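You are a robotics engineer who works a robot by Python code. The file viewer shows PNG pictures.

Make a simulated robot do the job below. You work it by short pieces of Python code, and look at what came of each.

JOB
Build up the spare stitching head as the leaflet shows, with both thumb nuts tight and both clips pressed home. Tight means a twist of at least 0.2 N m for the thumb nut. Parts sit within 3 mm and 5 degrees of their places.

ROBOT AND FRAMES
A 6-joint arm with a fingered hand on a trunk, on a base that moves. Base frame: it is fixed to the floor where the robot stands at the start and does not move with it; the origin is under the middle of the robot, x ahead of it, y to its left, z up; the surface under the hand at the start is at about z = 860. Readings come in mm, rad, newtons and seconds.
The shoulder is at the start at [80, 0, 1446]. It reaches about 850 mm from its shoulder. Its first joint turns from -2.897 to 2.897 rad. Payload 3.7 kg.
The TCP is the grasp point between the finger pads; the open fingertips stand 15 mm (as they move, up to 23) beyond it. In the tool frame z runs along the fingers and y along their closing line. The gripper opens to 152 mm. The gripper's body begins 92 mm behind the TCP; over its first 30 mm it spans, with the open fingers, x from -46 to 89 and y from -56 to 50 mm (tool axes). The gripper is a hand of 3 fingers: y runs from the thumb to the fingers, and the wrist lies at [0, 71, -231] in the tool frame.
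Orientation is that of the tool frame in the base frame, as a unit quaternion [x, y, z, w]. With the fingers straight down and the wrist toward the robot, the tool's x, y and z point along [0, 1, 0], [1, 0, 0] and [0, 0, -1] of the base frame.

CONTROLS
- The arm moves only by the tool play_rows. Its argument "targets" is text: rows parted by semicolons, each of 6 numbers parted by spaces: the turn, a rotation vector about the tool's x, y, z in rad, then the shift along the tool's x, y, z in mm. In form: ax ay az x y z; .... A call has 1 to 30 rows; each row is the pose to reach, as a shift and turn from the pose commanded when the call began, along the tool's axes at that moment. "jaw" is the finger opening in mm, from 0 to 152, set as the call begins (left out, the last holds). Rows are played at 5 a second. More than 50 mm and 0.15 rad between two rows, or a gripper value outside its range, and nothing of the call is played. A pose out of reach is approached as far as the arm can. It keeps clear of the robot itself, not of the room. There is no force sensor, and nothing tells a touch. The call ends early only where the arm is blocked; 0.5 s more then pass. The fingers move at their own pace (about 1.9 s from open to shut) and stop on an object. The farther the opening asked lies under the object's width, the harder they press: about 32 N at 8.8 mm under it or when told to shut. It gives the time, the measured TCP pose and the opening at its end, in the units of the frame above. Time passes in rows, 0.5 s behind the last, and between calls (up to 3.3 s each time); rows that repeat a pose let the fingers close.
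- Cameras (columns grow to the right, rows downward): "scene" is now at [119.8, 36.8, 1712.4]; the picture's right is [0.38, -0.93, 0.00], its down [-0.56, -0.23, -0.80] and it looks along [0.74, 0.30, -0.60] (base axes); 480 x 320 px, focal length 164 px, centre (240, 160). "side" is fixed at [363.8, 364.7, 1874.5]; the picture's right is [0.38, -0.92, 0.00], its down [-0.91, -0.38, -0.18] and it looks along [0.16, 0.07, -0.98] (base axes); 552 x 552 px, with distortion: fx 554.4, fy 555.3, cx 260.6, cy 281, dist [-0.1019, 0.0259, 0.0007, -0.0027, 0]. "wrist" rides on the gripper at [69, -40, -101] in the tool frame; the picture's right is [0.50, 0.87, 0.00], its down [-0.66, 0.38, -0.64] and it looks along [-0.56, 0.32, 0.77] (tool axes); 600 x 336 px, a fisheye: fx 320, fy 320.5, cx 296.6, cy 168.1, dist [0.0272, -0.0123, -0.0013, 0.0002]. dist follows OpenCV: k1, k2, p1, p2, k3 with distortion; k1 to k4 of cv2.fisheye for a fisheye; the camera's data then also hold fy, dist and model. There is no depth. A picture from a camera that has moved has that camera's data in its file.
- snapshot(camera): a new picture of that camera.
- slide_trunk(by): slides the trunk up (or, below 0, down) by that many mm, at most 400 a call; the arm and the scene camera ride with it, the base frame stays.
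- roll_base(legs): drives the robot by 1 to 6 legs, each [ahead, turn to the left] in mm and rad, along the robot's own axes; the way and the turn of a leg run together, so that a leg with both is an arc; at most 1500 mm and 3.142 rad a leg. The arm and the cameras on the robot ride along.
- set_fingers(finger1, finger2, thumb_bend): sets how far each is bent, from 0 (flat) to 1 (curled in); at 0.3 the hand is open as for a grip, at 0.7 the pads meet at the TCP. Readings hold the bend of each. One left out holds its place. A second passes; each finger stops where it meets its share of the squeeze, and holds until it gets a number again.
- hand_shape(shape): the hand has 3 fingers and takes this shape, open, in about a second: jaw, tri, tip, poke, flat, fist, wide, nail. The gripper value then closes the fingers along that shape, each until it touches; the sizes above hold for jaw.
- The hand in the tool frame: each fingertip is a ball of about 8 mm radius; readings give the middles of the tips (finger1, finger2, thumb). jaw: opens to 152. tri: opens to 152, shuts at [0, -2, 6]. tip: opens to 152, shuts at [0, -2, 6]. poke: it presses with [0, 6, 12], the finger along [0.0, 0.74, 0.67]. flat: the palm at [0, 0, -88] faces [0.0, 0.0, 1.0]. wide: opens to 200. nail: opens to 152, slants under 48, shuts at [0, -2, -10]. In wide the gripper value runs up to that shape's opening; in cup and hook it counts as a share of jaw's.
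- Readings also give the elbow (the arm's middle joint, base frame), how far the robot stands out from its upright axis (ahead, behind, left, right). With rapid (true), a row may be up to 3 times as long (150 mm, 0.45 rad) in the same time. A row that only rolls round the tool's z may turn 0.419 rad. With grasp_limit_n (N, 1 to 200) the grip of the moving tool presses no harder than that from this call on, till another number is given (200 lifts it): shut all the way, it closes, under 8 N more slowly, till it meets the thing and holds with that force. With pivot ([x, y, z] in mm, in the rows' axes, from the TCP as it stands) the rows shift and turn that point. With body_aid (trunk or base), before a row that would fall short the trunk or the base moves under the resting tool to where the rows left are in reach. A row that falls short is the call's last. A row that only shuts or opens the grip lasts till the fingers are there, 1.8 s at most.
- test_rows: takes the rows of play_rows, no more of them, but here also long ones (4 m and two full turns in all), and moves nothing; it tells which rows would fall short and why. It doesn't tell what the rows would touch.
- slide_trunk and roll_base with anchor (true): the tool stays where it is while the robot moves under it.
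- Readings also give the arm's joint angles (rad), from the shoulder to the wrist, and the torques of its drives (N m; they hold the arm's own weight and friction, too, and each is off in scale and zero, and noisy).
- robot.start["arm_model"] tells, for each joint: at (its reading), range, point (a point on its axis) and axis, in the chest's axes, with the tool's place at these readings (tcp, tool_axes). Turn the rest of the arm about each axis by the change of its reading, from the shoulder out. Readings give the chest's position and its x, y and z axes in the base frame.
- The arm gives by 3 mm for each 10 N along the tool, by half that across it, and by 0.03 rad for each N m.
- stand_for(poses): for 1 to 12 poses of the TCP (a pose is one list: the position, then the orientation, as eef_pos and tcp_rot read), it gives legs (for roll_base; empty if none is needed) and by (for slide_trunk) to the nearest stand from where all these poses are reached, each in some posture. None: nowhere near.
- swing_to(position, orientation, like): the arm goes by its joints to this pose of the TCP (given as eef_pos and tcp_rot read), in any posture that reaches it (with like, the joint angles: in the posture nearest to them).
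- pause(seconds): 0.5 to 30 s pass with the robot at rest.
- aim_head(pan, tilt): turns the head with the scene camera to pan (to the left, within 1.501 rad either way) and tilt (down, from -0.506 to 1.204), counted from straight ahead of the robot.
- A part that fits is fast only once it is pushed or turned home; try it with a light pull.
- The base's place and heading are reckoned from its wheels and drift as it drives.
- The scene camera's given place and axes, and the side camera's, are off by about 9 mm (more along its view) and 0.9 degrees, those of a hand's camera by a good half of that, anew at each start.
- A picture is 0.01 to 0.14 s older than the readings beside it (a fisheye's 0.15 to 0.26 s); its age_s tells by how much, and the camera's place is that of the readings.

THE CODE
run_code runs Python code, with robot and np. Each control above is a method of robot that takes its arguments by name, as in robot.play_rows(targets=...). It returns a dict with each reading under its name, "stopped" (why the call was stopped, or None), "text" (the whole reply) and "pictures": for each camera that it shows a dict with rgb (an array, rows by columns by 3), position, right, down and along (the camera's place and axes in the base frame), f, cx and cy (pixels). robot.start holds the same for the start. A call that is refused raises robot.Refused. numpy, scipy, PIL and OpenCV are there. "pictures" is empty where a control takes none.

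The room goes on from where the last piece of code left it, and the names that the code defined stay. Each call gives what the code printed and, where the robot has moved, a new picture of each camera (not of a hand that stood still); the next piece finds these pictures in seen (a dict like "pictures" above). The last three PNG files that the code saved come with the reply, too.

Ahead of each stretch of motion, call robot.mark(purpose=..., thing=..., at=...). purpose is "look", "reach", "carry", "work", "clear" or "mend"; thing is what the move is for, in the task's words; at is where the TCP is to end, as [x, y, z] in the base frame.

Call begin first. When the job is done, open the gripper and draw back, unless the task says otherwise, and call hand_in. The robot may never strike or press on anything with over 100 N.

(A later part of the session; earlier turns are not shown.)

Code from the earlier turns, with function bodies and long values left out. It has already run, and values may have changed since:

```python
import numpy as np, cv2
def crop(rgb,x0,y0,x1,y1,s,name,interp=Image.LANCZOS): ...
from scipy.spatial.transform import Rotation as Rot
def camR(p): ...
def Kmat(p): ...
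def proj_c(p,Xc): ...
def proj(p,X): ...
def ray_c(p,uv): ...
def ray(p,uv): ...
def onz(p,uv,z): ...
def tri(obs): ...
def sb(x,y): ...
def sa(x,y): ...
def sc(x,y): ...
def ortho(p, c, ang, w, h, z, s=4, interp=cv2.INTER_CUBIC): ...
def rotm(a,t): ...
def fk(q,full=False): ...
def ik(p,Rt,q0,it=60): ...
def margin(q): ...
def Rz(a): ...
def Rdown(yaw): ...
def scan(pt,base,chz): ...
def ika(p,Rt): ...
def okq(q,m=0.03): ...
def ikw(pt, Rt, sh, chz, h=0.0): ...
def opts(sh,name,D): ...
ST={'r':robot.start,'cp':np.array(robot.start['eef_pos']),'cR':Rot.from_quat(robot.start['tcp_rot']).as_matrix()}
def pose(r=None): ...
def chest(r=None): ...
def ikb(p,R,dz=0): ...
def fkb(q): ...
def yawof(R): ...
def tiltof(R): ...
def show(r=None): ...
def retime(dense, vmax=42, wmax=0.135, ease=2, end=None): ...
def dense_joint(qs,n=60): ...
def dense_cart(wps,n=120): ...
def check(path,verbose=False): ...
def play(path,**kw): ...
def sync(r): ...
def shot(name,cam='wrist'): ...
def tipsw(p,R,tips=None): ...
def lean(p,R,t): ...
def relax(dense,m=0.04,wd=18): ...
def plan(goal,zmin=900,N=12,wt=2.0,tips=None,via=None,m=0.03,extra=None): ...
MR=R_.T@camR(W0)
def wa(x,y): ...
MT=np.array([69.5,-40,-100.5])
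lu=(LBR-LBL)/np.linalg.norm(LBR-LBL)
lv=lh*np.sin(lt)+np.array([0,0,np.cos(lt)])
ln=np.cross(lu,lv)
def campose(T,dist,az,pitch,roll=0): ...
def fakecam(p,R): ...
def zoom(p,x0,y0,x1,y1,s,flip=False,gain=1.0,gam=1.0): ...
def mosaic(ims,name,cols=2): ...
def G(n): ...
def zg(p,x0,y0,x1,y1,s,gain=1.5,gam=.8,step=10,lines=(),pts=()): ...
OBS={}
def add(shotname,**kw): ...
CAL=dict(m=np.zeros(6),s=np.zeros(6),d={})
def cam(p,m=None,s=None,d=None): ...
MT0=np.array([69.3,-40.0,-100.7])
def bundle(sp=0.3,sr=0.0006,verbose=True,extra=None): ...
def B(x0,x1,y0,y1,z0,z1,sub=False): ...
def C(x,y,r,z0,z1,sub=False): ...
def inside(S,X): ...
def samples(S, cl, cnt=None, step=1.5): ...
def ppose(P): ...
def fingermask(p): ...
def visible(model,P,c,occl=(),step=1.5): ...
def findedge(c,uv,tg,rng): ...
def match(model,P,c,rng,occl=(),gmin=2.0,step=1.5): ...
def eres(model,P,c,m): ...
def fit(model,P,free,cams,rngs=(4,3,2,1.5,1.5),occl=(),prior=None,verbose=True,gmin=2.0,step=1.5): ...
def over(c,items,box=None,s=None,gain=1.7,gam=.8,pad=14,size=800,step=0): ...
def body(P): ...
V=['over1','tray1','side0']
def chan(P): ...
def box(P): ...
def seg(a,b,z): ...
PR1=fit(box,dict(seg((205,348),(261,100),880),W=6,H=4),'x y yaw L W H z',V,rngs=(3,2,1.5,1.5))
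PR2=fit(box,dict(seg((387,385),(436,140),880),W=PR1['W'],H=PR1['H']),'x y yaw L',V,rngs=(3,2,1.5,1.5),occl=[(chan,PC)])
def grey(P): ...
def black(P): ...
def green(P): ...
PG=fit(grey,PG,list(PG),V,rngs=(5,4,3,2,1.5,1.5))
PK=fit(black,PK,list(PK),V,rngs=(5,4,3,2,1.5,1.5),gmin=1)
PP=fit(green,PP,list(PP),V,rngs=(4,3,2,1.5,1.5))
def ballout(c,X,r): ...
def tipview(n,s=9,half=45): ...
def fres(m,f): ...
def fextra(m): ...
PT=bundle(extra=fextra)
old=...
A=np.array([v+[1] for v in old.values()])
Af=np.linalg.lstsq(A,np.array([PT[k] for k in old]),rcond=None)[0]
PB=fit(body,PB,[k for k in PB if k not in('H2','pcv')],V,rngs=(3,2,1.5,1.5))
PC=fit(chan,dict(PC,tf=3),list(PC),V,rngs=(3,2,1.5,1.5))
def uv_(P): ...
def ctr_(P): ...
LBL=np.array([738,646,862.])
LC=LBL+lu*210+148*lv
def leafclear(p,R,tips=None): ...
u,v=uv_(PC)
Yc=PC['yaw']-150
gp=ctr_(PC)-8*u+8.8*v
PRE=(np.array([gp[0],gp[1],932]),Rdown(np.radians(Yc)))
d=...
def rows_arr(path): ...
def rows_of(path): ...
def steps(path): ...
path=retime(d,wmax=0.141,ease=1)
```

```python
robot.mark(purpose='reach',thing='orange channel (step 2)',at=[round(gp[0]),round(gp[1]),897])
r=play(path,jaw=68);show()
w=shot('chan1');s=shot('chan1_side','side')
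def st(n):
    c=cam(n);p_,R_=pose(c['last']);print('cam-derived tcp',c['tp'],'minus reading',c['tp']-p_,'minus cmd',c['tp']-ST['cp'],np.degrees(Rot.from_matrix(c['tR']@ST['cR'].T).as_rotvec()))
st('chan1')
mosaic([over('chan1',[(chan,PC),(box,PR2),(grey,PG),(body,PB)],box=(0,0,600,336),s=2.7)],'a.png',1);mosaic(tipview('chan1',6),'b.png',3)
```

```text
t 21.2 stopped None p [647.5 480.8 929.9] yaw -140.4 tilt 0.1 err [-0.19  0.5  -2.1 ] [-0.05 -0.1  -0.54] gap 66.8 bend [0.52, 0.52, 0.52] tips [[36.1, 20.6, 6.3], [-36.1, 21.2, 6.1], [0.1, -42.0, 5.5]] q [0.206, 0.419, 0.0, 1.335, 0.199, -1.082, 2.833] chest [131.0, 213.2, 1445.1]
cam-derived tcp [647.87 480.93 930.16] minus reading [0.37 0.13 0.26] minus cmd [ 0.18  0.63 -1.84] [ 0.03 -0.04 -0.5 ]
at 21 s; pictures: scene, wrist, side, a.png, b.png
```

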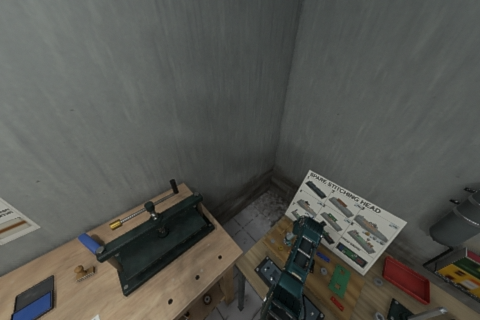

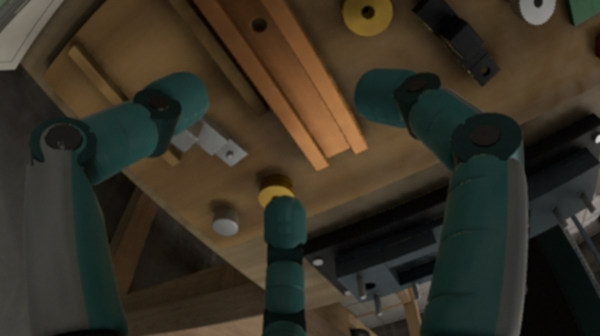

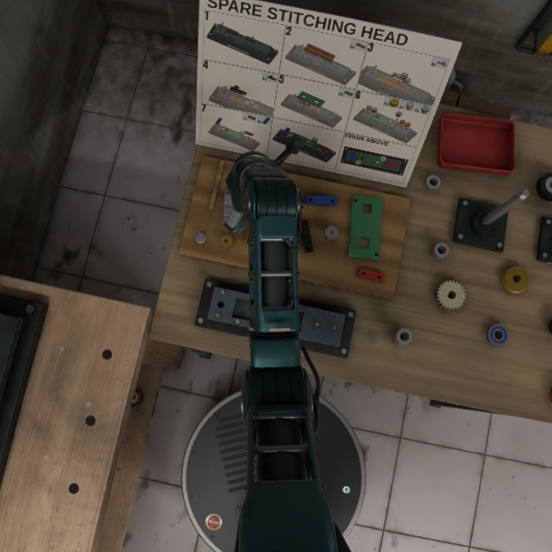

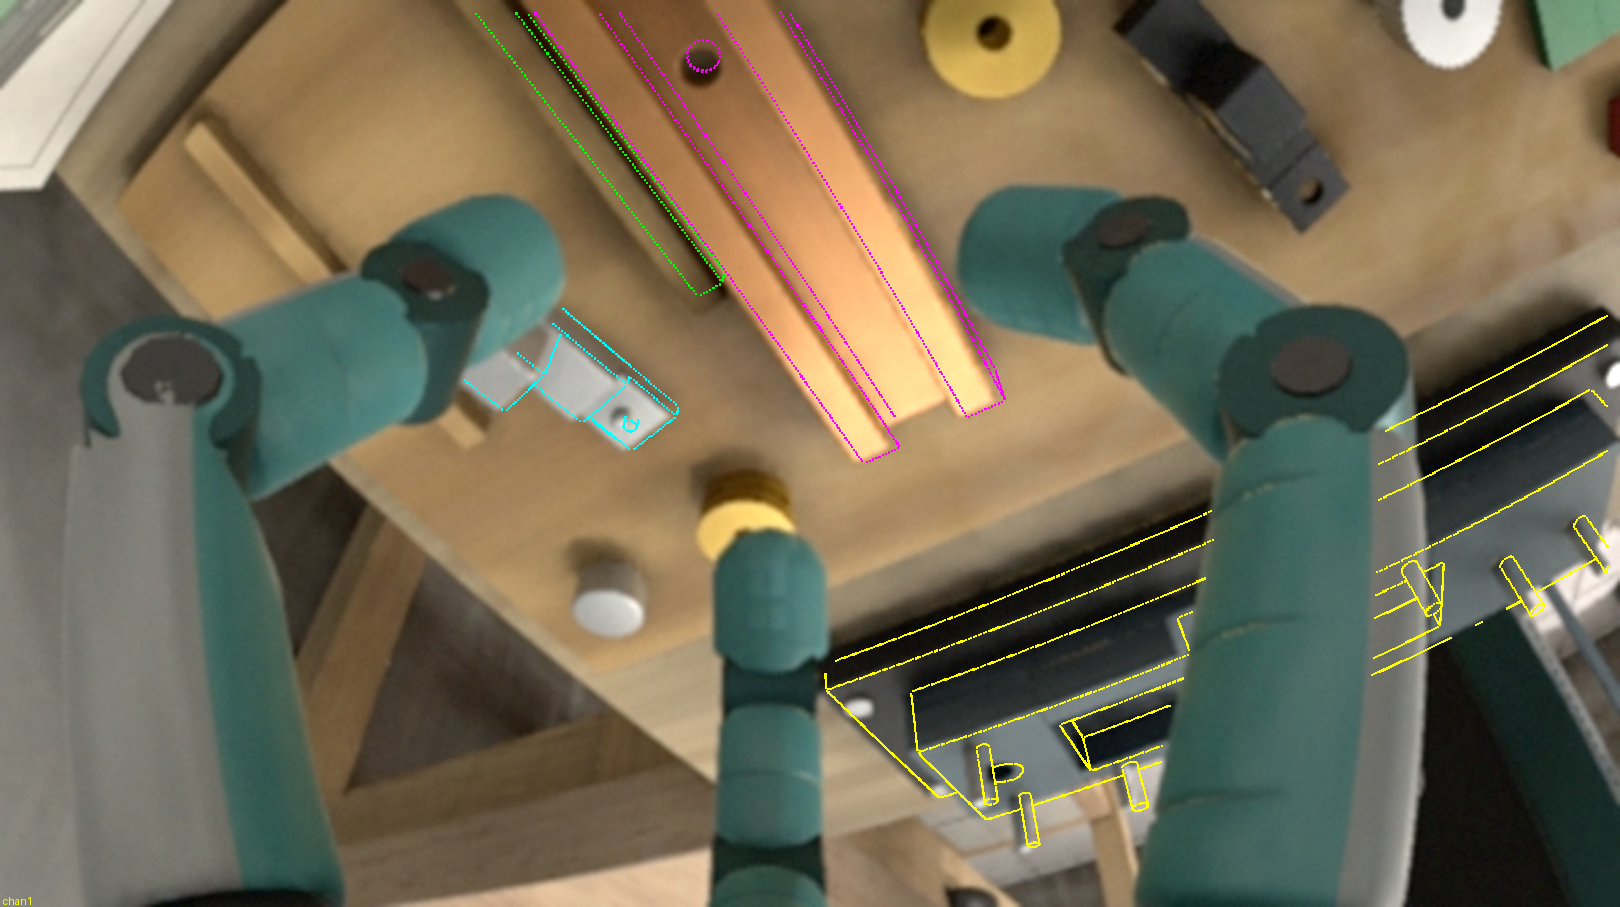

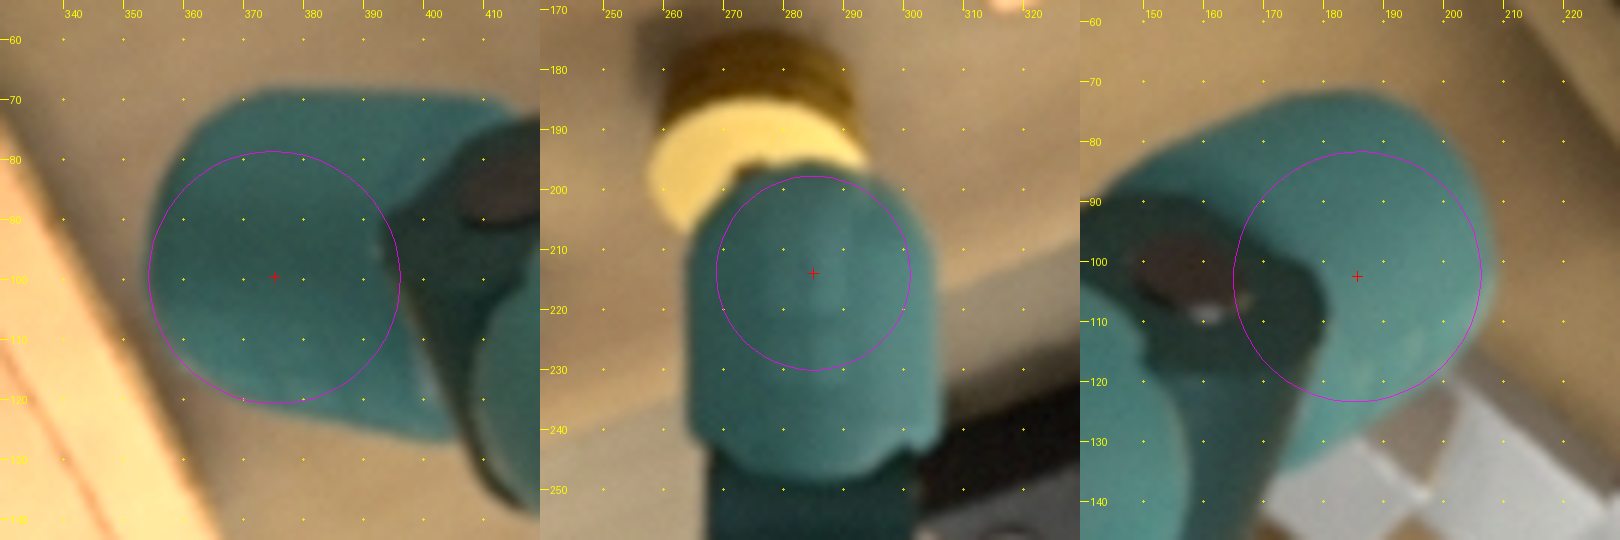

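```python
src2=r'''
def joint(items,rngs=(2,1.5),sp=0.25,sr=0.0006,fing=True,fixcam=False,verbose=True):
    # items: list of (model,P,free,views,occl); P are updated in place
    shots=sorted({v for it in items for v in it[3]});ws=[s for s in shots if G(s)['cam']=='wrist']
    for s in ws: CAL['d'].setdefault(s,np.zeros(6))
    off={};n=12
    for s in ws: off[s]=n;n+=6
    mo=[];x0=[]
    for it in items: mo.append(n);n+=len(it[2])
    P0=[dict(it[1]) for it in items]
    for rng in rngs:
        M=[(i,v,match(it[0],it[1],cam(v),rng,it[4],1.5)) for i,it in enumerate(items) for v in it[3]];M=[m for m in M if m[2] and len(m[2]['idx'])]
        for itn in range(3):
            H=np.zeros((n,n));b=np.zeros(n)
            def acc(ix,J,r):
                H[np.ix_(ix,ix)]+=J.T@J;b[ix]+=J.T@r
            for i,v,m in M:
                model,P,free=items[i][:3];p=G(v);c=cam(p);t,R=ppose(P);S=lambda Q:samples(model(Q),R.T@(c['position']-t),m['cnt'])[0][m['idx']]
                def W(Q,X=None):
                    t2,R2=ppose(Q);return (S(Q) if X is None else X)@R2.T+t2
                XL=S(P);X=W(P,XL);f=lambda cc,XX:((proj(cc,XX)-m['e'])*m['n']).sum(1)*m['w']
                r=f(c,X);J=[];ix=[]
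                for k,key in enumerate(free):
                    Q=dict(P);Q[key]+=1e-3;J.append((f(c,W(Q,XL if key in('x','y','z','yaw','rx','ry') else None))-r)/1e-3);ix.append(mo[i]+k)
                for k in range(6):
                    e=np.zeros(6);e[k]=h=1e-3 if k<3 else 1e-6
                    if p['cam']=='wrist':
                        J.append((f(cam(p,m=CAL['m']+e),X)-r)/h);ix.append(k);J.append((f(cam(p,d=CAL['d'][v]+e),X)-r)/h);ix.append(off[v]+k)
                    else: J.append((f(cam(p,s=CAL['s']+e),X)-r)/h);ix.append(6+k)
                wv=1/np.sqrt(1+(r/0.4)**2)/1.2;acc(ix,np.array(J).T*wv[:,None],r*wv)
            def pri(ix,val,sg): acc(list(ix),np.diag(1/np.array(sg,float)),np.array(val)/sg)
            pri(range(6),CAL['m'],[5]*3+[.01]*3);pri(range(6,12),CAL['s'],[15]*3+[.02]*3)
            if fixcam: pri(range(12),np.zeros(12),([1e-3]*3+[1e-6]*3)*2)
            for s in ws: pri(range(off[s],off[s]+6),CAL['d'][s],[sp]*3+[sr]*3)
            for i,it in enumerate(items): pri(range(mo[i],mo[i]+len(it[2])),[it[1][k]-P0[i][k] for k in it[2]],[6 if k in('x','y','z','yaw','rx','ry') else 1.5 for k in it[2]])
            if fing:
                r=fextra(CAL['m']);J=np.array([(fextra(CAL['m']+e*h)-r)/h for e,h in zip(np.eye(6),[1e-3]*3+[1e-6]*3)]).T;acc(list(range(6)),J*0.5,r*0.5)
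            dx=-np.linalg.solve(H,b);CAL['m']=CAL['m']+dx[:6];CAL['s']=CAL['s']+dx[6:12]
            for s in ws: CAL['d'][s]=CAL['d'][s]+dx[off[s]:off[s]+6]
            for i,it in enumerate(items):
                for k,key in enumerate(it[2]): it[1][key]+=float(dx[mo[i]+k])
    sg=np.sqrt(np.diag(np.linalg.inv(H)));m=CAL['m'];fextra(m)
    print('mount',m[:3],np.degrees(m[3:]),'+-',sg[:3],np.degrees(sg[3:6]),'fing',CAL['f'],'side',CAL['s'][:3],np.degrees(CAL['s'][3:]))
    if verbose:
        for s in ws: print('  ',s,CAL['d'][s][:3],np.degrees(CAL['d'][s][3:]))
        for i,it in enumerate(items):
            print(it[0].__name__,' '.join('%s=%.2f'%(k,it[1][k]) for k in it[2]),[(v,len(m['idx']),round(float(np.median(np.abs(eres(it[0],it[1],cam(v),m)))),2)) for j,v,m in M if j==i])
'''
open('fitlib2.py','w').write(src2);exec(src2)
def roller(P): return [C(0,0,P['r'],0,P['H']),C(0,0,P['hr'],0,P['H'],True)]
def nut(P): return [C(0,0,P['r2'],0,P['h1']),C(0,0,P['r'],P['h1'],P['H']),C(0,0,P['hr'],0,P['H'],True)]
def plug(P): return [C(0,0,P['r2'],0,P['h1']),C(0,0,P['r'],P['h1'],P['H'])]
def clip(P): return [B(-P['L']/2,P['L']/2,-P['W']/2,P['W']/2,0,P['H']),C(P['hu'],0,P['hr'],0,P['H'],True),C(-P['hu'],0,P['hr'],0,P['H'],True)]
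ZT=869
def at(k,**kw): return dict(x=PT[k][0],y=PT[k][1],z=ZT,yaw=0,**kw)
Y1=at('y1',r=12.3,H=12,hr=3);Y2=at('y2',r=12.3,H=12,hr=3);N1=at('nut1',r=13,H=20,hr=3,r2=8,h1=8);N2=at('nut2',r=13,H=20,hr=3,r2=8,h1=8);PN=at('pin',r=10,H=14,r2=5.3,h1=4)
bl=(PT['blueL']+PT['blueR'])/2;dd=PT['blueR']-PT['blueL'];BL=dict(x=bl[0],y=bl[1],z=ZT,yaw=np.degrees(np.arctan2(dd[1],dd[0])),L=58,W=17,H=7,hu=21,hr=3)
sd=cam('side0');A=onz(sd,[sb(967,666),sb(1046,685)],876);dd=A[1]-A[0];RDc=dict(x=A[:,0].mean(),y=A[:,1].mean(),z=ZT,yaw=np.degrees(np.arctan2(dd[1],dd[0])),L=47,W=18,H=7,hu=15,hr=3)
V=['over1','tray1','side0','chan1']
FE=[[(10,336),(15,150),(30,110),(75,110),(105,190),(125,336)],[(420,336),(450,150),(470,110),(530,110),(555,150),(550,336)]]
for n in V:
    if G(n)['cam']=='wrist': G(n)['excl']=FE+([[(20,130),(50,70),(75,70),(50,130)],[(500,65),(525,65),(540,120),(515,120)]] if n!='chan1' else [])
PC=fit(chan,dict(PC,tf=4.5),list(PC),V,rngs=(3,2,1.5),prior=dict(tf=1))
PG=fit(grey,PG,list(PG),V,rngs=(4,3,2,1.5))
PK.update(z=ZT,h1=4,h2=8,h3=22,t=15,pu=7.5,pr=2.6,a=4,b=19)
PK=fit(black,PK,list(PK),V,rngs=(4,3,2,1.5),gmin=1,prior={k:1 for k in 'h1 h2 t pu pr z'.split()})
PP.update(z=ZT,H=4,a0=28,a1=45,b0=-38,b1=-19,ww=17,L=122,W=57,hu=50,hu2=50,hv=23.6)
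PP=fit(green,PP,list(PP),V,rngs=(4,3,2,1.5),prior=dict(H=0.3,hr=0.3,z=0.5))
for nm,m in [('Y1',roller),('Y2',roller),('N1',nut),('N2',nut),('PN',plug),('BL',clip),('RDc',clip),('PR1',box),('PR2',box)]:
    Q=globals()[nm];Q.update(fit(m,Q,[k for k in Q if k!='yaw' or m in(clip,box)],V,rngs=(3,2,1.5),prior=dict(z=1,h1=1.5,r2=1,hr=.5,H=2),occl=[(chan,PC)]))
ALL=[(chan,PC),(grey,PG),(black,PK),(green,PP),(roller,Y1),(roller,Y2),(nut,N1),(nut,N2),(plug,PN),(clip,BL),(clip,RDc),(box,PR1),(box,PR2)]
mosaic([over('chan1',ALL,box=(0,0,600,250),s=2.8)],'a.png',1);mosaic([over('tray1',ALL,box=(70,0,500,260),s=3.8)],'b.png',1)
```

```text
chan x=657.47(0.13) y=473.61(0.07) z=868.79(0.15) yaw=10.14(0.05) L=123.97(0.24) W=35.66(0.11) H=11.85(0.15) gw=16.19(0.08) tf=1.09(0.24) te=7.72(0.30) hu=30.55(0.25) hr=2.92(0.17) | [('over1', 549, 0.16), ('tray1', 590, 0.23), ('side0', 609, 0.23), ('chan1', 375, 0.47)]
grey x=643.12(0.16) y=535.44(0.15) z=869.59(0.22) yaw=20.36(0.25) L=63.01(0.39) W=16.09(0.18) h1=3.67(0.31) h2=7.30(0.24) h3=22.50(0.27) t=13.52(0.34) a=1.39(0.26) b=18.71(0.52) lw=14.15(0.28) pu=6.94(0.46) pr=0.33(0.33) ph=4.64(0.77) | [('over1', 267, 0.26), ('tray1', 273, 0.16), ('side0', 301, 0.12), ('chan1', 123, 0.85)]
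black x=647.20(0.09) y=379.45(0.07) z=868.61(0.92) yaw=33.21(0.15) L=62.04(0.29) W=15.66(0.10) h1=4.13(0.88) h2=7.31(0.96) h3=19.01(1.10) t=10.72(1.04) a=4.27(0.49) b=19.67(0.51) lw=15.25(0.25) pu=6.50(0.33) pr=2.98(0.17) | [('over1', 275, 0.06), ('tray1', 243, 0.18), ('side0', 308, 0.16), ('chan1', 186, 0.14)]
green x=708.05(0.16) y=281.94(0.04) z=872.13(0.19) yaw=16.53(0.05) L=121.57(0.16) W=57.75(0.07) H=0.00(0.12) a0=27.99(0.19) a1=46.09(0.22) b0=-38.98(0.24) b1=-23.13(0.29) ww=16.83(0.12) hu=50.54(0.20) hu2=49.86(0.52) hv=23.34(0.17) hr=3.04(0.12) | [('over1', 314, 0.13), ('tray1', 379, 0.1), ('side0', 740, 0.29), ('chan1', 32, 2.35)]
roller x=677.33(0.12) y=427.11(0.11) z=867.97(0.38) r=11.91(0.07) H=12.16(0.36) hr=2.89(0.12) | [('over1', 106, 0.2), ('tray1', 106, 0.15), ('side0', 110, 0.08), ('chan1', 44, 0.82)]
roller x=579.60(0.10) y=511.83(0.21) z=868.99(0.29) r=11.74(0.09) H=11.74(0.24) hr=2.90(0.15) | [('over1', 103, 0.14), ('tray1', 102, 0.16), ('side0', 109, 0.05), ('chan1', 40, 0.57)]
nut x=712.71(0.28) y=433.79(0.19) z=868.96(0.60) r=12.68(0.09) H=21.86(0.60) hr=2.92(0.15) r2=7.60(0.37) h1=12.16(0.66) | [('over1', 19, 0.09), ('tray1', 123, 0.15), ('side0', 107, 0.06)]
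nut x=667.88(0.14) y=337.64(0.07) z=869.17(0.94) r=12.75(0.06) H=20.27(0.94) hr=3.00(0.12) r2=7.56(0.52) h1=11.03(1.04) | [('over1', 61, 0.2), ('tray1', 110, 0.14), ('side0', 108, 0.09), ('chan1', 16, 0.56)]
plug x=566.40(0.18) y=557.71(0.34) z=868.67(0.76) r=9.43(0.16) H=13.73(0.78) r2=5.45(0.81) h1=3.75(0.80) | [('over1', 77, 0.28), ('side0', 70, 0.07), ('chan1', 51, 0.46)]
clip x=723.28(0.32) y=378.35(0.13) z=869.39(0.45) yaw=-70.53(0.21) L=57.76(0.27) W=16.35(0.16) H=6.90(0.19) hu=20.96(0.15) hr=3.05(0.11) | [('over1', 3, 0.25), ('tray1', 178, 0.09), ('side0', 200, 0.04)]
clip x=625.01(0.31) y=239.76(0.22) z=872.62(1.47) yaw=-81.84(0.49) L=49.44(0.51) W=17.73(0.32) H=0.29(1.23) hu=15.02(0.43) hr=3.14(0.28) | [('over1', 20, 0.13), ('side0', 187, 0.11)]
box x=675.72(0.15) y=573.50(0.18) z=869.52(0.20) yaw=10.46(0.11) L=98.54(0.33) W=7.48(0.14) H=5.97(0.15) | [('over1', 207, 0.43), ('tray1', 208, 0.19), ('side0', 218, 0.36), ('chan1', 127, 0.24)]
box x=689.07(0.34) y=504.87(0.20) z=869.31(0.35) yaw=9.77(0.12) L=95.22(0.63) W=6.04(0.17) H=6.83(0.23) | [('over1', 74, 0.33), ('tray1', 135, 0.37), ('side0', 211, 0.27), ('chan1', 106, 0.15)]
at 21 s; pictures: a.png, b.png
```

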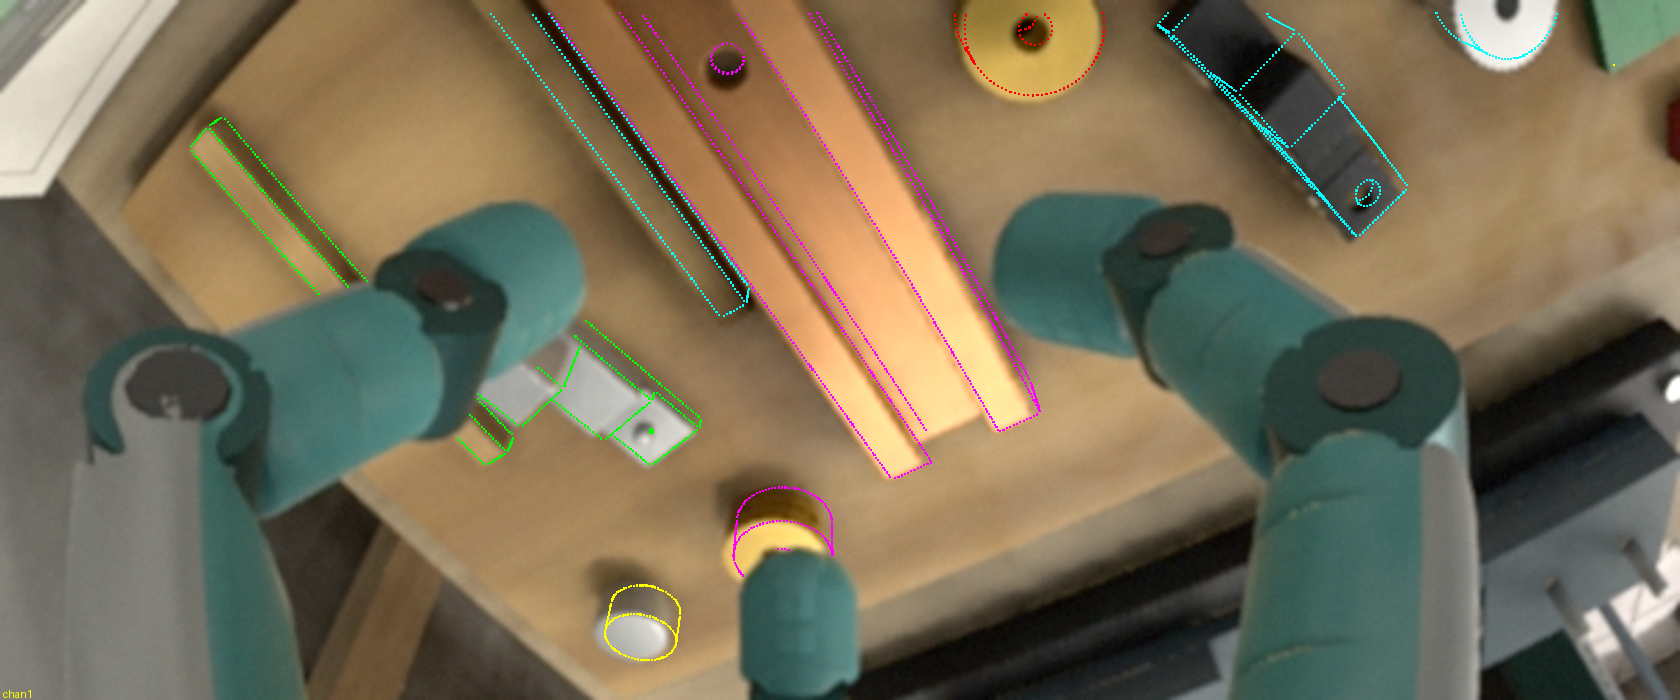

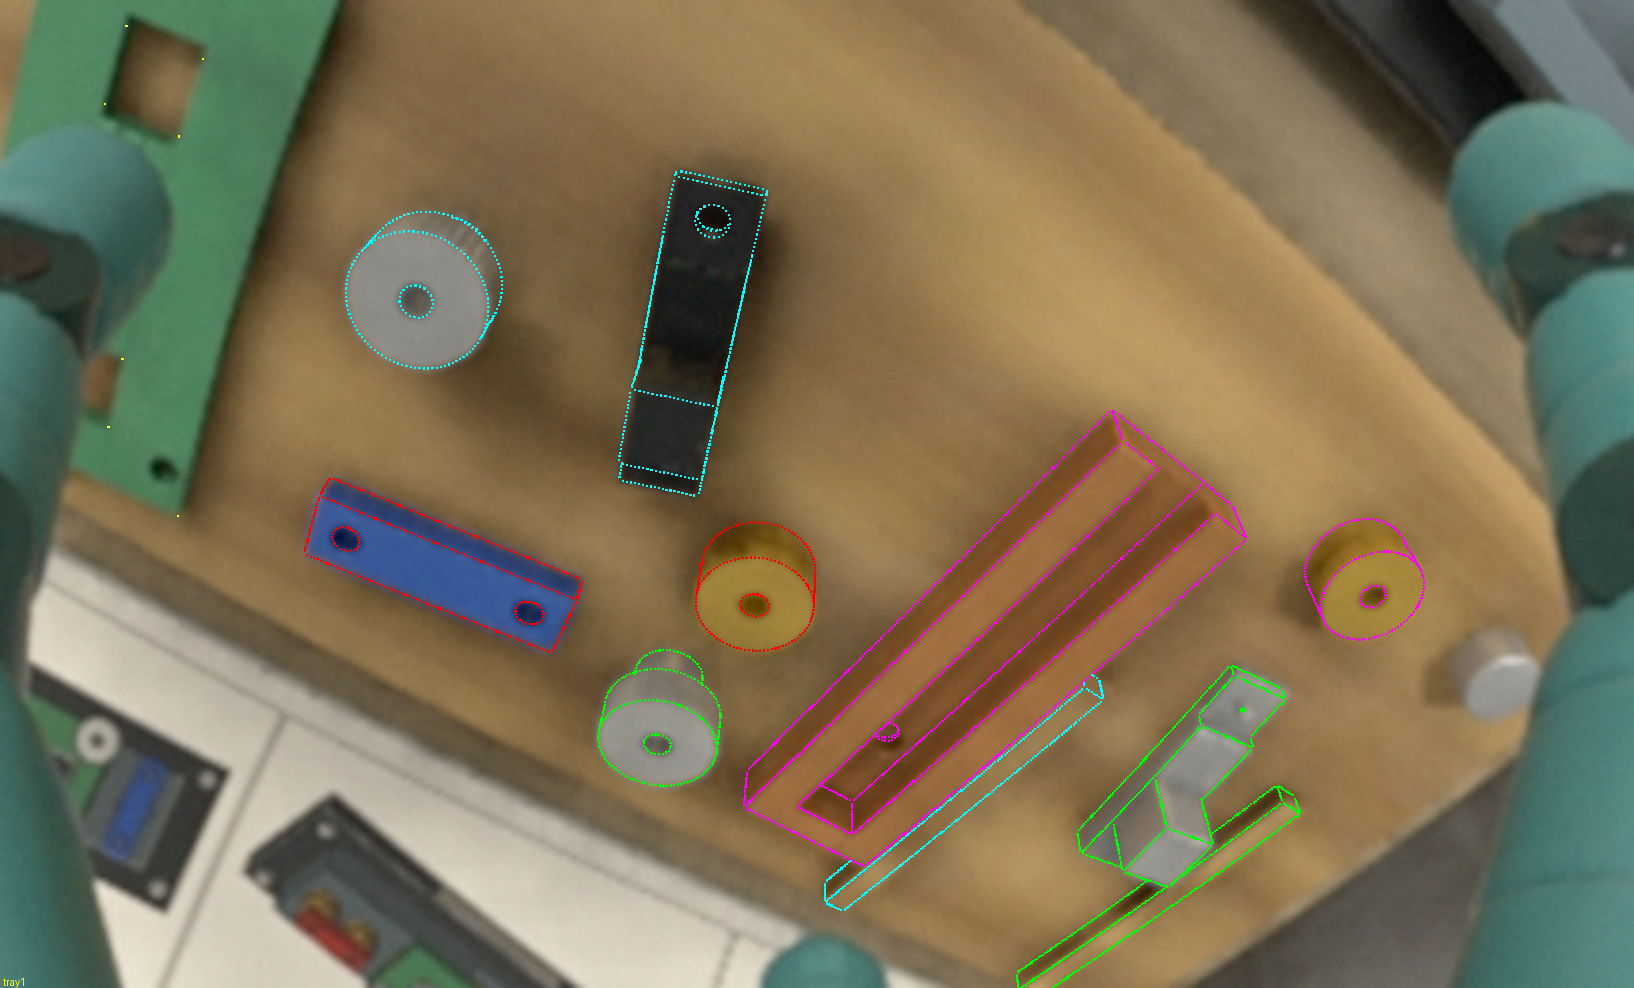

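```python
c=G('chan1')
mosaic([zg(c,330,0,600,100,6,1.8,.8)],'a.png',1);mosaic([zg(c,195,130,380,250,8,1.5,.8)],'b.png',1);mosaic([zg(c,300,240,440,330,6,2.4,.7),zg(c,500,160,600,250,6,2.4,.7),zg(c,225,0,315,60,9,1.8,.8)],'c.png',2)
```

```text
at 21 s; pictures: a.png, b.png, c.png
```

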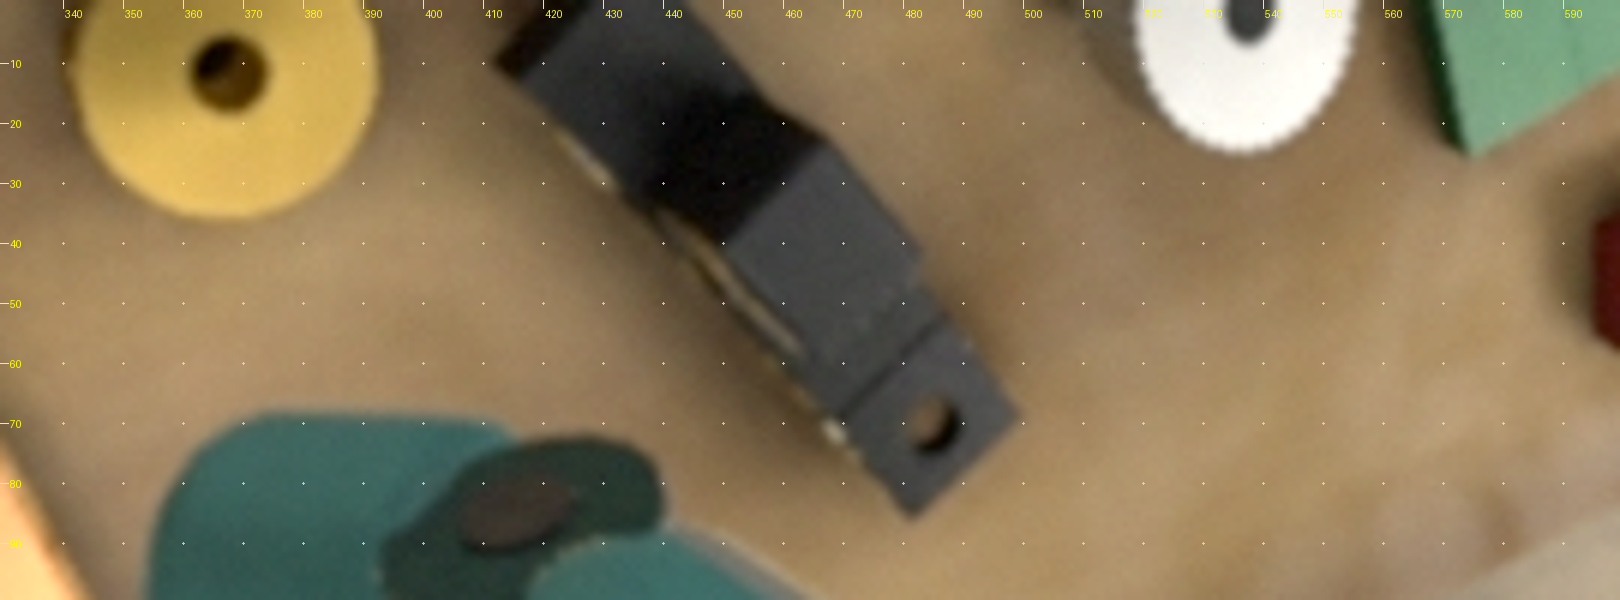

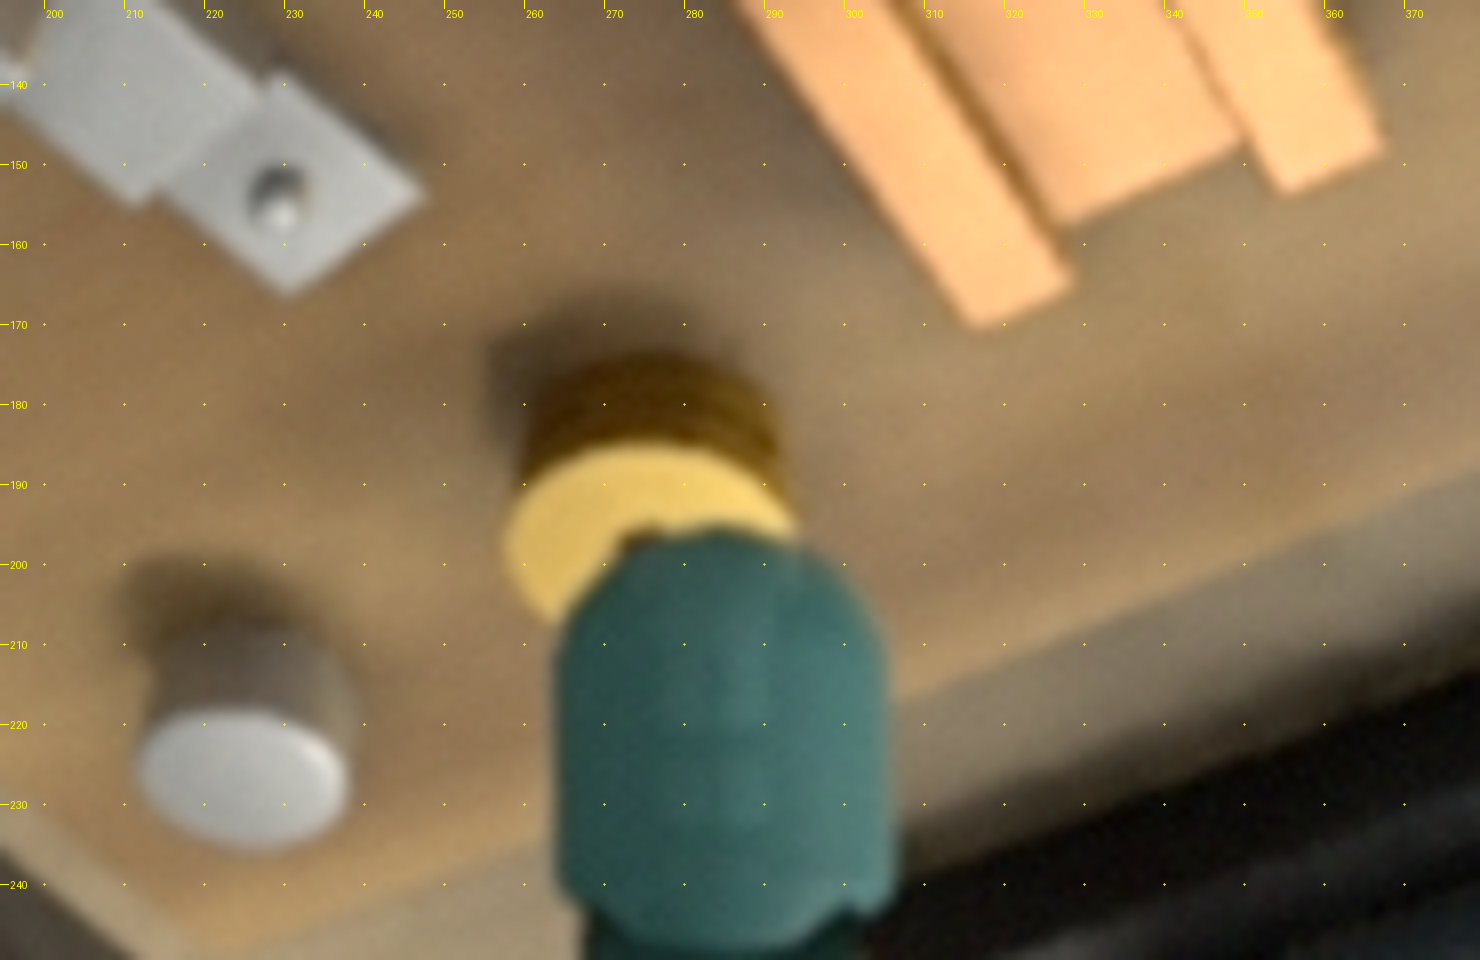

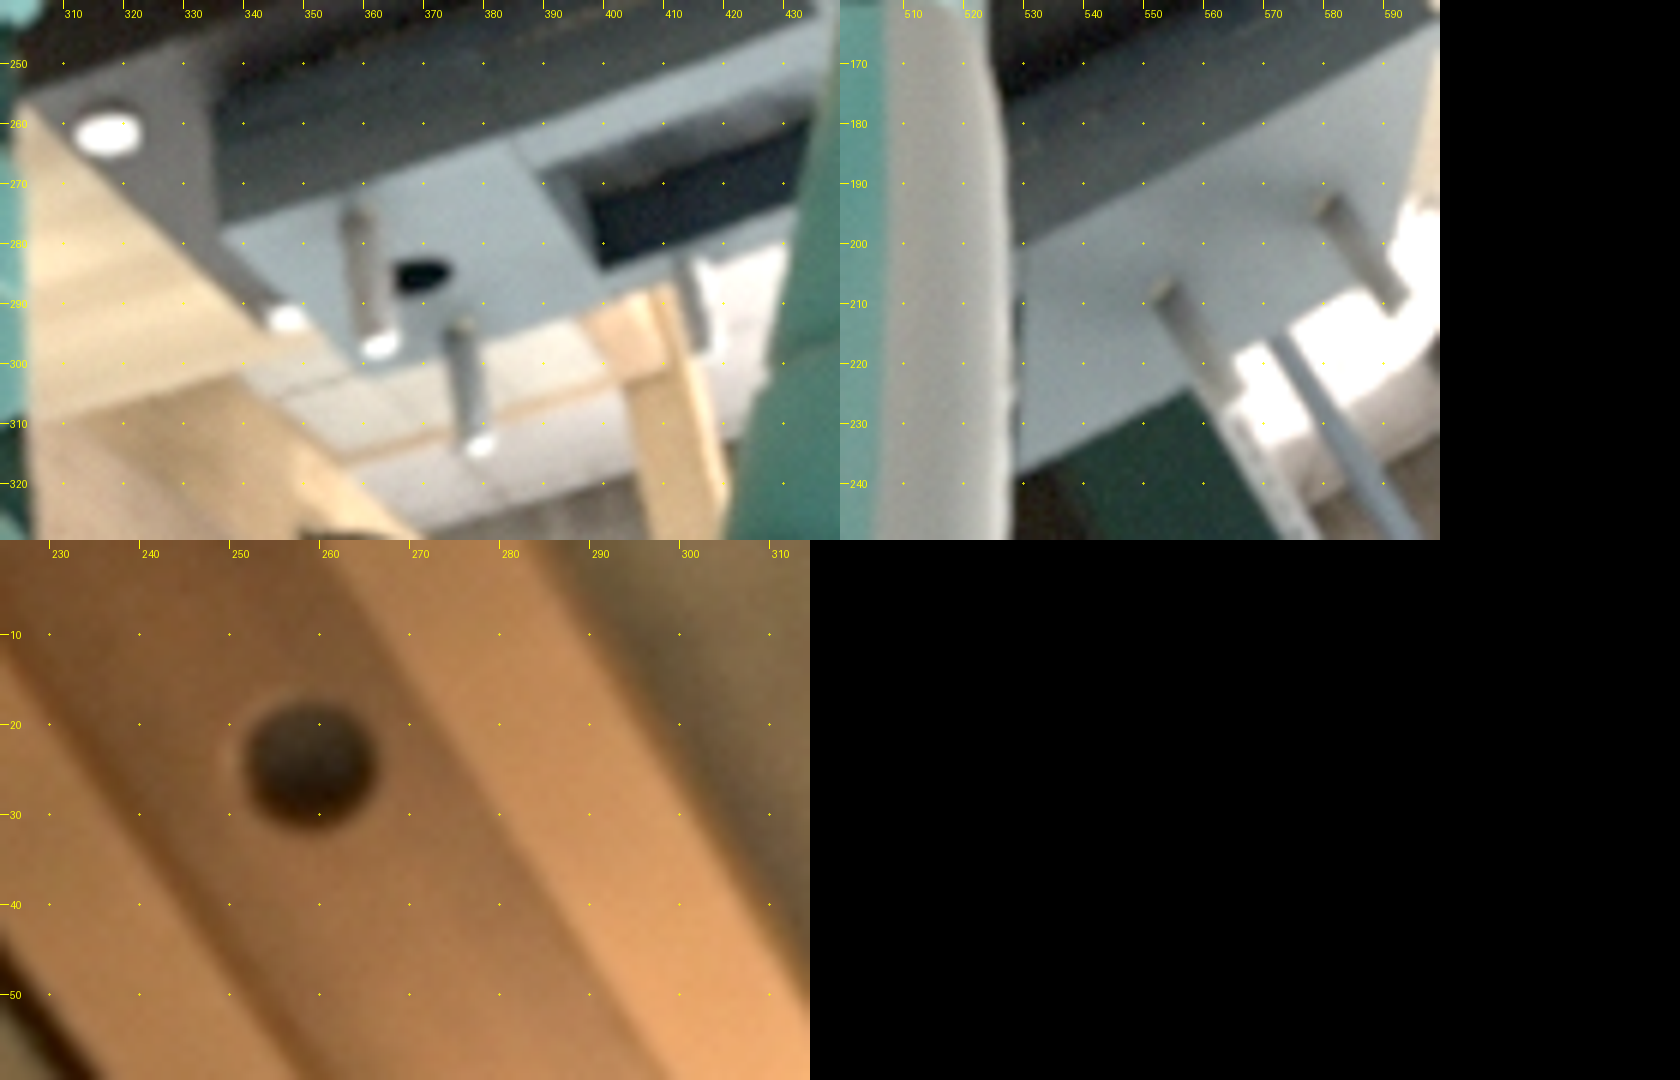

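```python
add('chan1',y1=(367.6,11.7),nut2=(537.3,1.3),bkh=(485,70.2),pin=(224.8,226.8),cnR=(367.7,148.3),pA=(362.8,296.8),pB=(378.5,313.8),hole=(369,285.6),pkLf=(388.5,268.2),pkLn=(399.8,285),ch=(259,24.7),y2=(275.8,198.5),peg=(229.7,156.5))
add('tray1',ch=(303.6,193.8),peg=(397.2,187));add('over1',peg=(193.3,238));add('side0',ch=sb(476,287))
OBS.pop(('over1','ciR'));OBS.pop(('over1','ciL'))
PT=bundle(extra=fextra);print(CAL['f'])
for k,v in PT.items(): print(k,v)
```

```text
mount [-0.97  5.95  0.14] [-0.46  0.62 -0.05] +- [0.49 0.36 1.58] [0.1  0.1  0.08]
side [16.58 10.62  9.51] [-1.13  0.73  0.02]
chan1 13 rms 0.27 [ 0.21 -0.61 -0.01] [-0.   -0.01  0.07] []
over1 20 rms 0.29 [-0.17  0.08  0.74] [ 0.01 -0.01  0.01] []
side0 18 rms 0.20   []
tray1 18 rms 0.31 [-0.04  0.42 -0.7 ] [ 0.01  0.01 -0.07] [('lfBL', [-0.2, 1.3])]
[ 1.68  0.05 10.38]
y1 [676.83 427.37 879.86]
y2 [578.97 513.6  879.11]
nut1 [712.61 434.7  889.72]
blueL [715.38 398.69 875.91]
bkh [626.26 366.61 875.55]
cnR [599.6  446.4  880.76]
hole [464.42 474.11 895.17]
pA [484.58 477.98 914.07]
pB [442.95 470.82 913.79]
pkLf [486.57 453.6  895.23]
pkLn [450.99 447.38 894.62]
pin [566.01 559.97 880.56]
gh [749.79 319.22 871.3 ]
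lfBL [737.88 647.99 861.68]
r2 [501.91 273.52 914.92]
r1 [496.47 303.14 914.38]
st2 [513.08 343.64 910.18]
st1 [447.3  434.58 910.79]
pc [485.65 359.07 885.85]
nut2 [666.7  338.14 890.15]
blueR [730.1  359.12 875.33]
ch [686.26 478.95 872.39]
peg [618.93 528.29 874.16]
at 21 s; pictures: none, as the robot has not moved
```

```python
PT=bundle(sp=0.8,sr=0.002,extra=fextra);print(CAL['f'])
for n in ['over1','tray1','chan1']:
    p=G(n);Rt=camR(p)@MR.T;pt=p['position']-Rt@MT0;pe,Re=pose(p['last']);print(n,'eef-cam',pe-pt,np.degrees(Rot.from_matrix(Re@Rt.T).as_rotvec()),'d',CAL['d'][n][:3],np.degrees(CAL['d'][n][3:]))
for k,v in PT.items(): print(k,v)
```

```text
mount [-1.11  5.85  0.7 ] [-0.53  0.57 -0.  ] +- [0.82 0.53 1.81] [0.14 0.13 0.09]
side [17.97  7.22  7.1 ] [-0.91  0.77 -0.05]
chan1 13 rms 0.23 [ 0.38 -0.62  0.06] [-0.   -0.02  0.25] []
over1 20 rms 0.27 [-0.01  0.18  0.81] [-0.03  0.01  0.  ] []
side0 18 rms 0.19   []
tray1 18 rms 0.25 [-0.42  0.39 -0.94] [ 0.08 -0.04 -0.18] [('lfBL', [-0.2, 1.1])]
[ 1.4   0.   10.43]
over1 eef-cam [0.7  0.68 0.42] [ 0.14 -0.02  0.27] d [-0.01  0.18  0.81] [-0.03  0.01  0.  ]
tray1 eef-cam [-0.39  1.69  0.25] [0.07 0.   0.12] d [-0.42  0.39 -0.94] [ 0.08 -0.04 -0.18]
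chan1 eef-cam [-0.37 -0.13 -0.26] [-0.08 -0.06 -0.03] d [ 0.38 -0.62  0.06] [-0.   -0.02  0.25]
y1 [676.93 427.57 879.42]
y2 [579.27 513.45 879.27]
nut1 [712.48 434.47 889.65]
blueL [715.16 398.56 875.8 ]
bkh [626.31 366.76 875.09]
cnR [599.76 446.49 880.61]
hole [465.04 473.96 895.45]
pA [485.11 477.8  914.23]
pB [443.65 470.71 913.98]
pkLf [487.08 453.52 895.44]
pkLn [451.67 447.3  894.91]
pin [566.42 559.56 880.91]
gh [749.25 319.19 871.14]
lfBL [738.24 647.49 861.84]
r2 [502.11 273.87 914.67]
r1 [496.71 303.42 914.3 ]
st2 [513.33 343.8  910.19]
st1 [447.8  434.57 911.03]
pc [485.94 359.3  885.87]
nut2 [666.76 338.12 889.28]
blueR [729.95 359.06 874.81]
ch [686.3  479.11 872.25]
peg [619.15 528.12 874.37]
at 21 s; pictures: none, as the robot has not moved
```

```python
ZT=868.3
PB.update(x=PB['x']-0.5,y=PB['y']+1.2,z=895.2,pv=21,pr=2.5,pcu=30.3,pcr=2.3,pch=3.8,hu=-86.6)
PC.update(z=ZT,tf=4,H=12,W=35,gw=16.6,hu=30.3,hr=3.2,x=656.8,y=473.7)
PG.update(z=ZT,pr=1.9,ph=7.5,h1=3.8,h2=7.7,t=14.5,y=PG['y']+1)
PK.update(z=ZT,h1=3.8,h2=7.5,t=14.5,h3=22,a=2.5,b=17.5)
PP.update(z=ZT,H=3.5,b1=-21)
RDc.update(z=ZT,H=7)
for Q,k in [(Y1,'y1'),(Y2,'y2'),(N1,'nut1'),(N2,'nut2'),(PN,'pin')]: Q.update(x=PT[k][0],y=PT[k][1],z=ZT,H=PT[k][2]-ZT)
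PR1.update(z=ZT,W=6,H=6,y=PR1['y']+1.5);PR2.update(z=ZT,W=6,H=6,y=PR2['y']+0.8)
PB.update(fit(body,PB,'x y z yaw',V,rngs=(3,2)))
oc=[(chan,PC)]
ITEMS=[(body,PB,[k for k in PB if k not in('H2','pcv','pcr','pch')],V,[]),(chan,PC,list(PC),V,[]),(grey,PG,'x y z yaw L W h1 h2 h3 t a b lw pu'.split(),V,[]),(black,PK,'x y z yaw L W h3 a b lw pu pr'.split(),V,[]),
 (green,PP,[k for k in PP if k not in('H','hr')],V,[]),(roller,Y1,'x y z r H hr'.split(),V,[]),(roller,Y2,'x y z r H hr'.split(),V,[]),(nut,N1,'x y r H hr r2 h1'.split(),V,[]),(nut,N2,'x y r H hr h1'.split(),V,[]),(plug,PN,'x y r H h1'.split(),V,[]),
 (clip,BL,list(BL),V,[]),(clip,RDc,'x y yaw L W hu'.split(),V,[]),(box,PR1,list(PR1),V,[(grey,PG)]),(box,PR2,'x y yaw L W H'.split(),V,oc)]
joint(ITEMS,rngs=(2.5,2,1.5,1.5),sp=0.6,sr=0.0015)
mosaic([over('chan1',ALL+[(body,PB)],box=(0,0,600,336),s=2.8)],'a.png',1);mosaic([over('tray1',ALL,box=(70,0,500,260),s=3.8)],'b.png',1)
```

```text
body x=480.65(0.02) y=389.25(0.04) z=895.49(0.05) yaw=-79.57(0.02) | [('over1', 1332, 0.29), ('tray1', 338, 0.27), ('side0', 1958, 0.21), ('chan1', 838, 0.34)]
mount [-0.93  6.22  0.02] [-0.38  0.54 -0.07] +- [0.56 0.41 0.68] [0.07 0.06 0.13] fing [ 1.52 -0.31 10.35] side [ 2.22 -0.06  1.44] [-0.49 -0.16 -0.07]
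   chan1 [ 0.28 -0.67  0.24] [-0.01  0.05  0.22]
   over1 [-0.21  0.27  0.29] [ 0.04 -0.06 -0.07]
   tray1 [-0.02  0.4  -0.52] [-0.03  0.1  -0.12]
body x=480.64 y=388.90 z=895.84 yaw=-79.56 W=58.20 pw=35.82 pl=124.95 D=13.40 H=22.04 u0=-104.47 u1=134.51 c0=-18.72 c1=18.71 e=22.23 e2=15.43 hu=-86.67 hr=5.93 pv=20.73 pr=2.63 ph=19.53 s1u=-50.14 s2u=50.53 sv=23.93 sr=2.62 sh=15.66 r1u=87.26 r2u=117.36 rr=2.68 rh=18.70 pcu=30.09 [('over1', 1313, 0.18), ('tray1', 349, 0.19), ('side0', 1962, 0.12), ('chan1', 844, 0.19)]
chan x=657.01 y=474.05 z=868.44 yaw=9.94 L=123.70 W=35.07 H=12.08 gw=16.81 tf=4.48 te=7.65 hu=29.73 hr=3.63 [('over1', 559, 0.21), ('tray1', 565, 0.17), ('side0', 611, 0.15), ('chan1', 422, 0.19)]
grey x=642.45 y=536.44 z=868.67 yaw=20.39 L=64.34 W=16.01 h1=3.81 h2=7.25 h3=22.81 t=15.42 a=1.62 b=19.11 lw=14.07 pu=6.67 [('over1', 273, 0.2), ('tray1', 278, 0.23), ('side0', 293, 0.08), ('chan1', 147, 0.25)]
black x=646.73 y=379.82 z=868.66 yaw=32.97 L=62.09 W=15.64 h3=21.25 a=2.80 b=17.96 lw=13.98 pu=6.72 pr=3.08 [('over1', 271, 0.07), ('tray1', 241, 0.1), ('side0', 292, 0.16), ('chan1', 252, 0.14)]
green x=707.20 y=282.37 z=869.33 yaw=16.50 L=121.51 W=57.59 a0=28.06 a1=46.28 b0=-38.68 b1=-20.39 ww=17.09 hu=50.47 hu2=50.10 hv=23.56 [('over1', 276, 0.15), ('tray1', 297, 0.11), ('side0', 556, 0.26), ('chan1', 37, 0.38)]
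roller x=676.75 y=427.44 z=868.32 r=11.92 H=12.04 hr=3.05 [('over1', 105, 0.18), ('tray1', 104, 0.16), ('side0', 109, 0.07), ('chan1', 65, 0.12)]
roller x=579.26 y=513.16 z=868.13 r=11.85 H=11.77 hr=2.85 [('over1', 103, 0.16), ('tray1', 101, 0.13), ('side0', 109, 0.06), ('chan1', 72, 0.21)]
nut x=712.65 y=434.50 r=12.69 H=21.87 hr=2.92 r2=7.63 h1=12.21 [('over1', 19, 0.12), ('tray1', 124, 0.16), ('side0', 107, 0.07)]
nut x=666.99 y=338.09 r=12.68 H=22.14 hr=3.01 h1=12.26 [('over1', 63, 0.2), ('tray1', 112, 0.16), ('side0', 107, 0.09), ('chan1', 43, 0.12)]
plug x=566.04 y=559.39 r=9.53 H=13.34 h1=3.16 [('over1', 74, 0.28), ('side0', 70, 0.09), ('chan1', 70, 0.26)]
clip x=722.77 y=378.83 z=869.34 yaw=-70.50 L=57.73 W=16.27 H=6.92 hu=20.94 hr=3.04 [('over1', 3, 0.05), ('tray1', 178, 0.1), ('side0', 200, 0.04)]
clip x=623.48 y=240.58 yaw=-82.58 L=48.28 W=16.84 hu=14.97 [('over1', 21, 0.3), ('side0', 185, 0.06), ('chan1', 11, 0.16)]
box x=674.93 y=574.20 z=868.82 yaw=10.30 L=99.26 W=7.49 H=5.95 [('over1', 184, 0.17), ('tray1', 201, 0.17), ('side0', 219, 0.31), ('chan1', 122, 0.16)]
box x=689.04 y=505.56 yaw=10.25 L=95.57 W=7.19 H=6.98 [('over1', 74, 0.19), ('tray1', 141, 0.22), ('side0', 210, 0.28), ('chan1', 138, 0.12)]
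at 21 s; pictures: a.png, b.png
```

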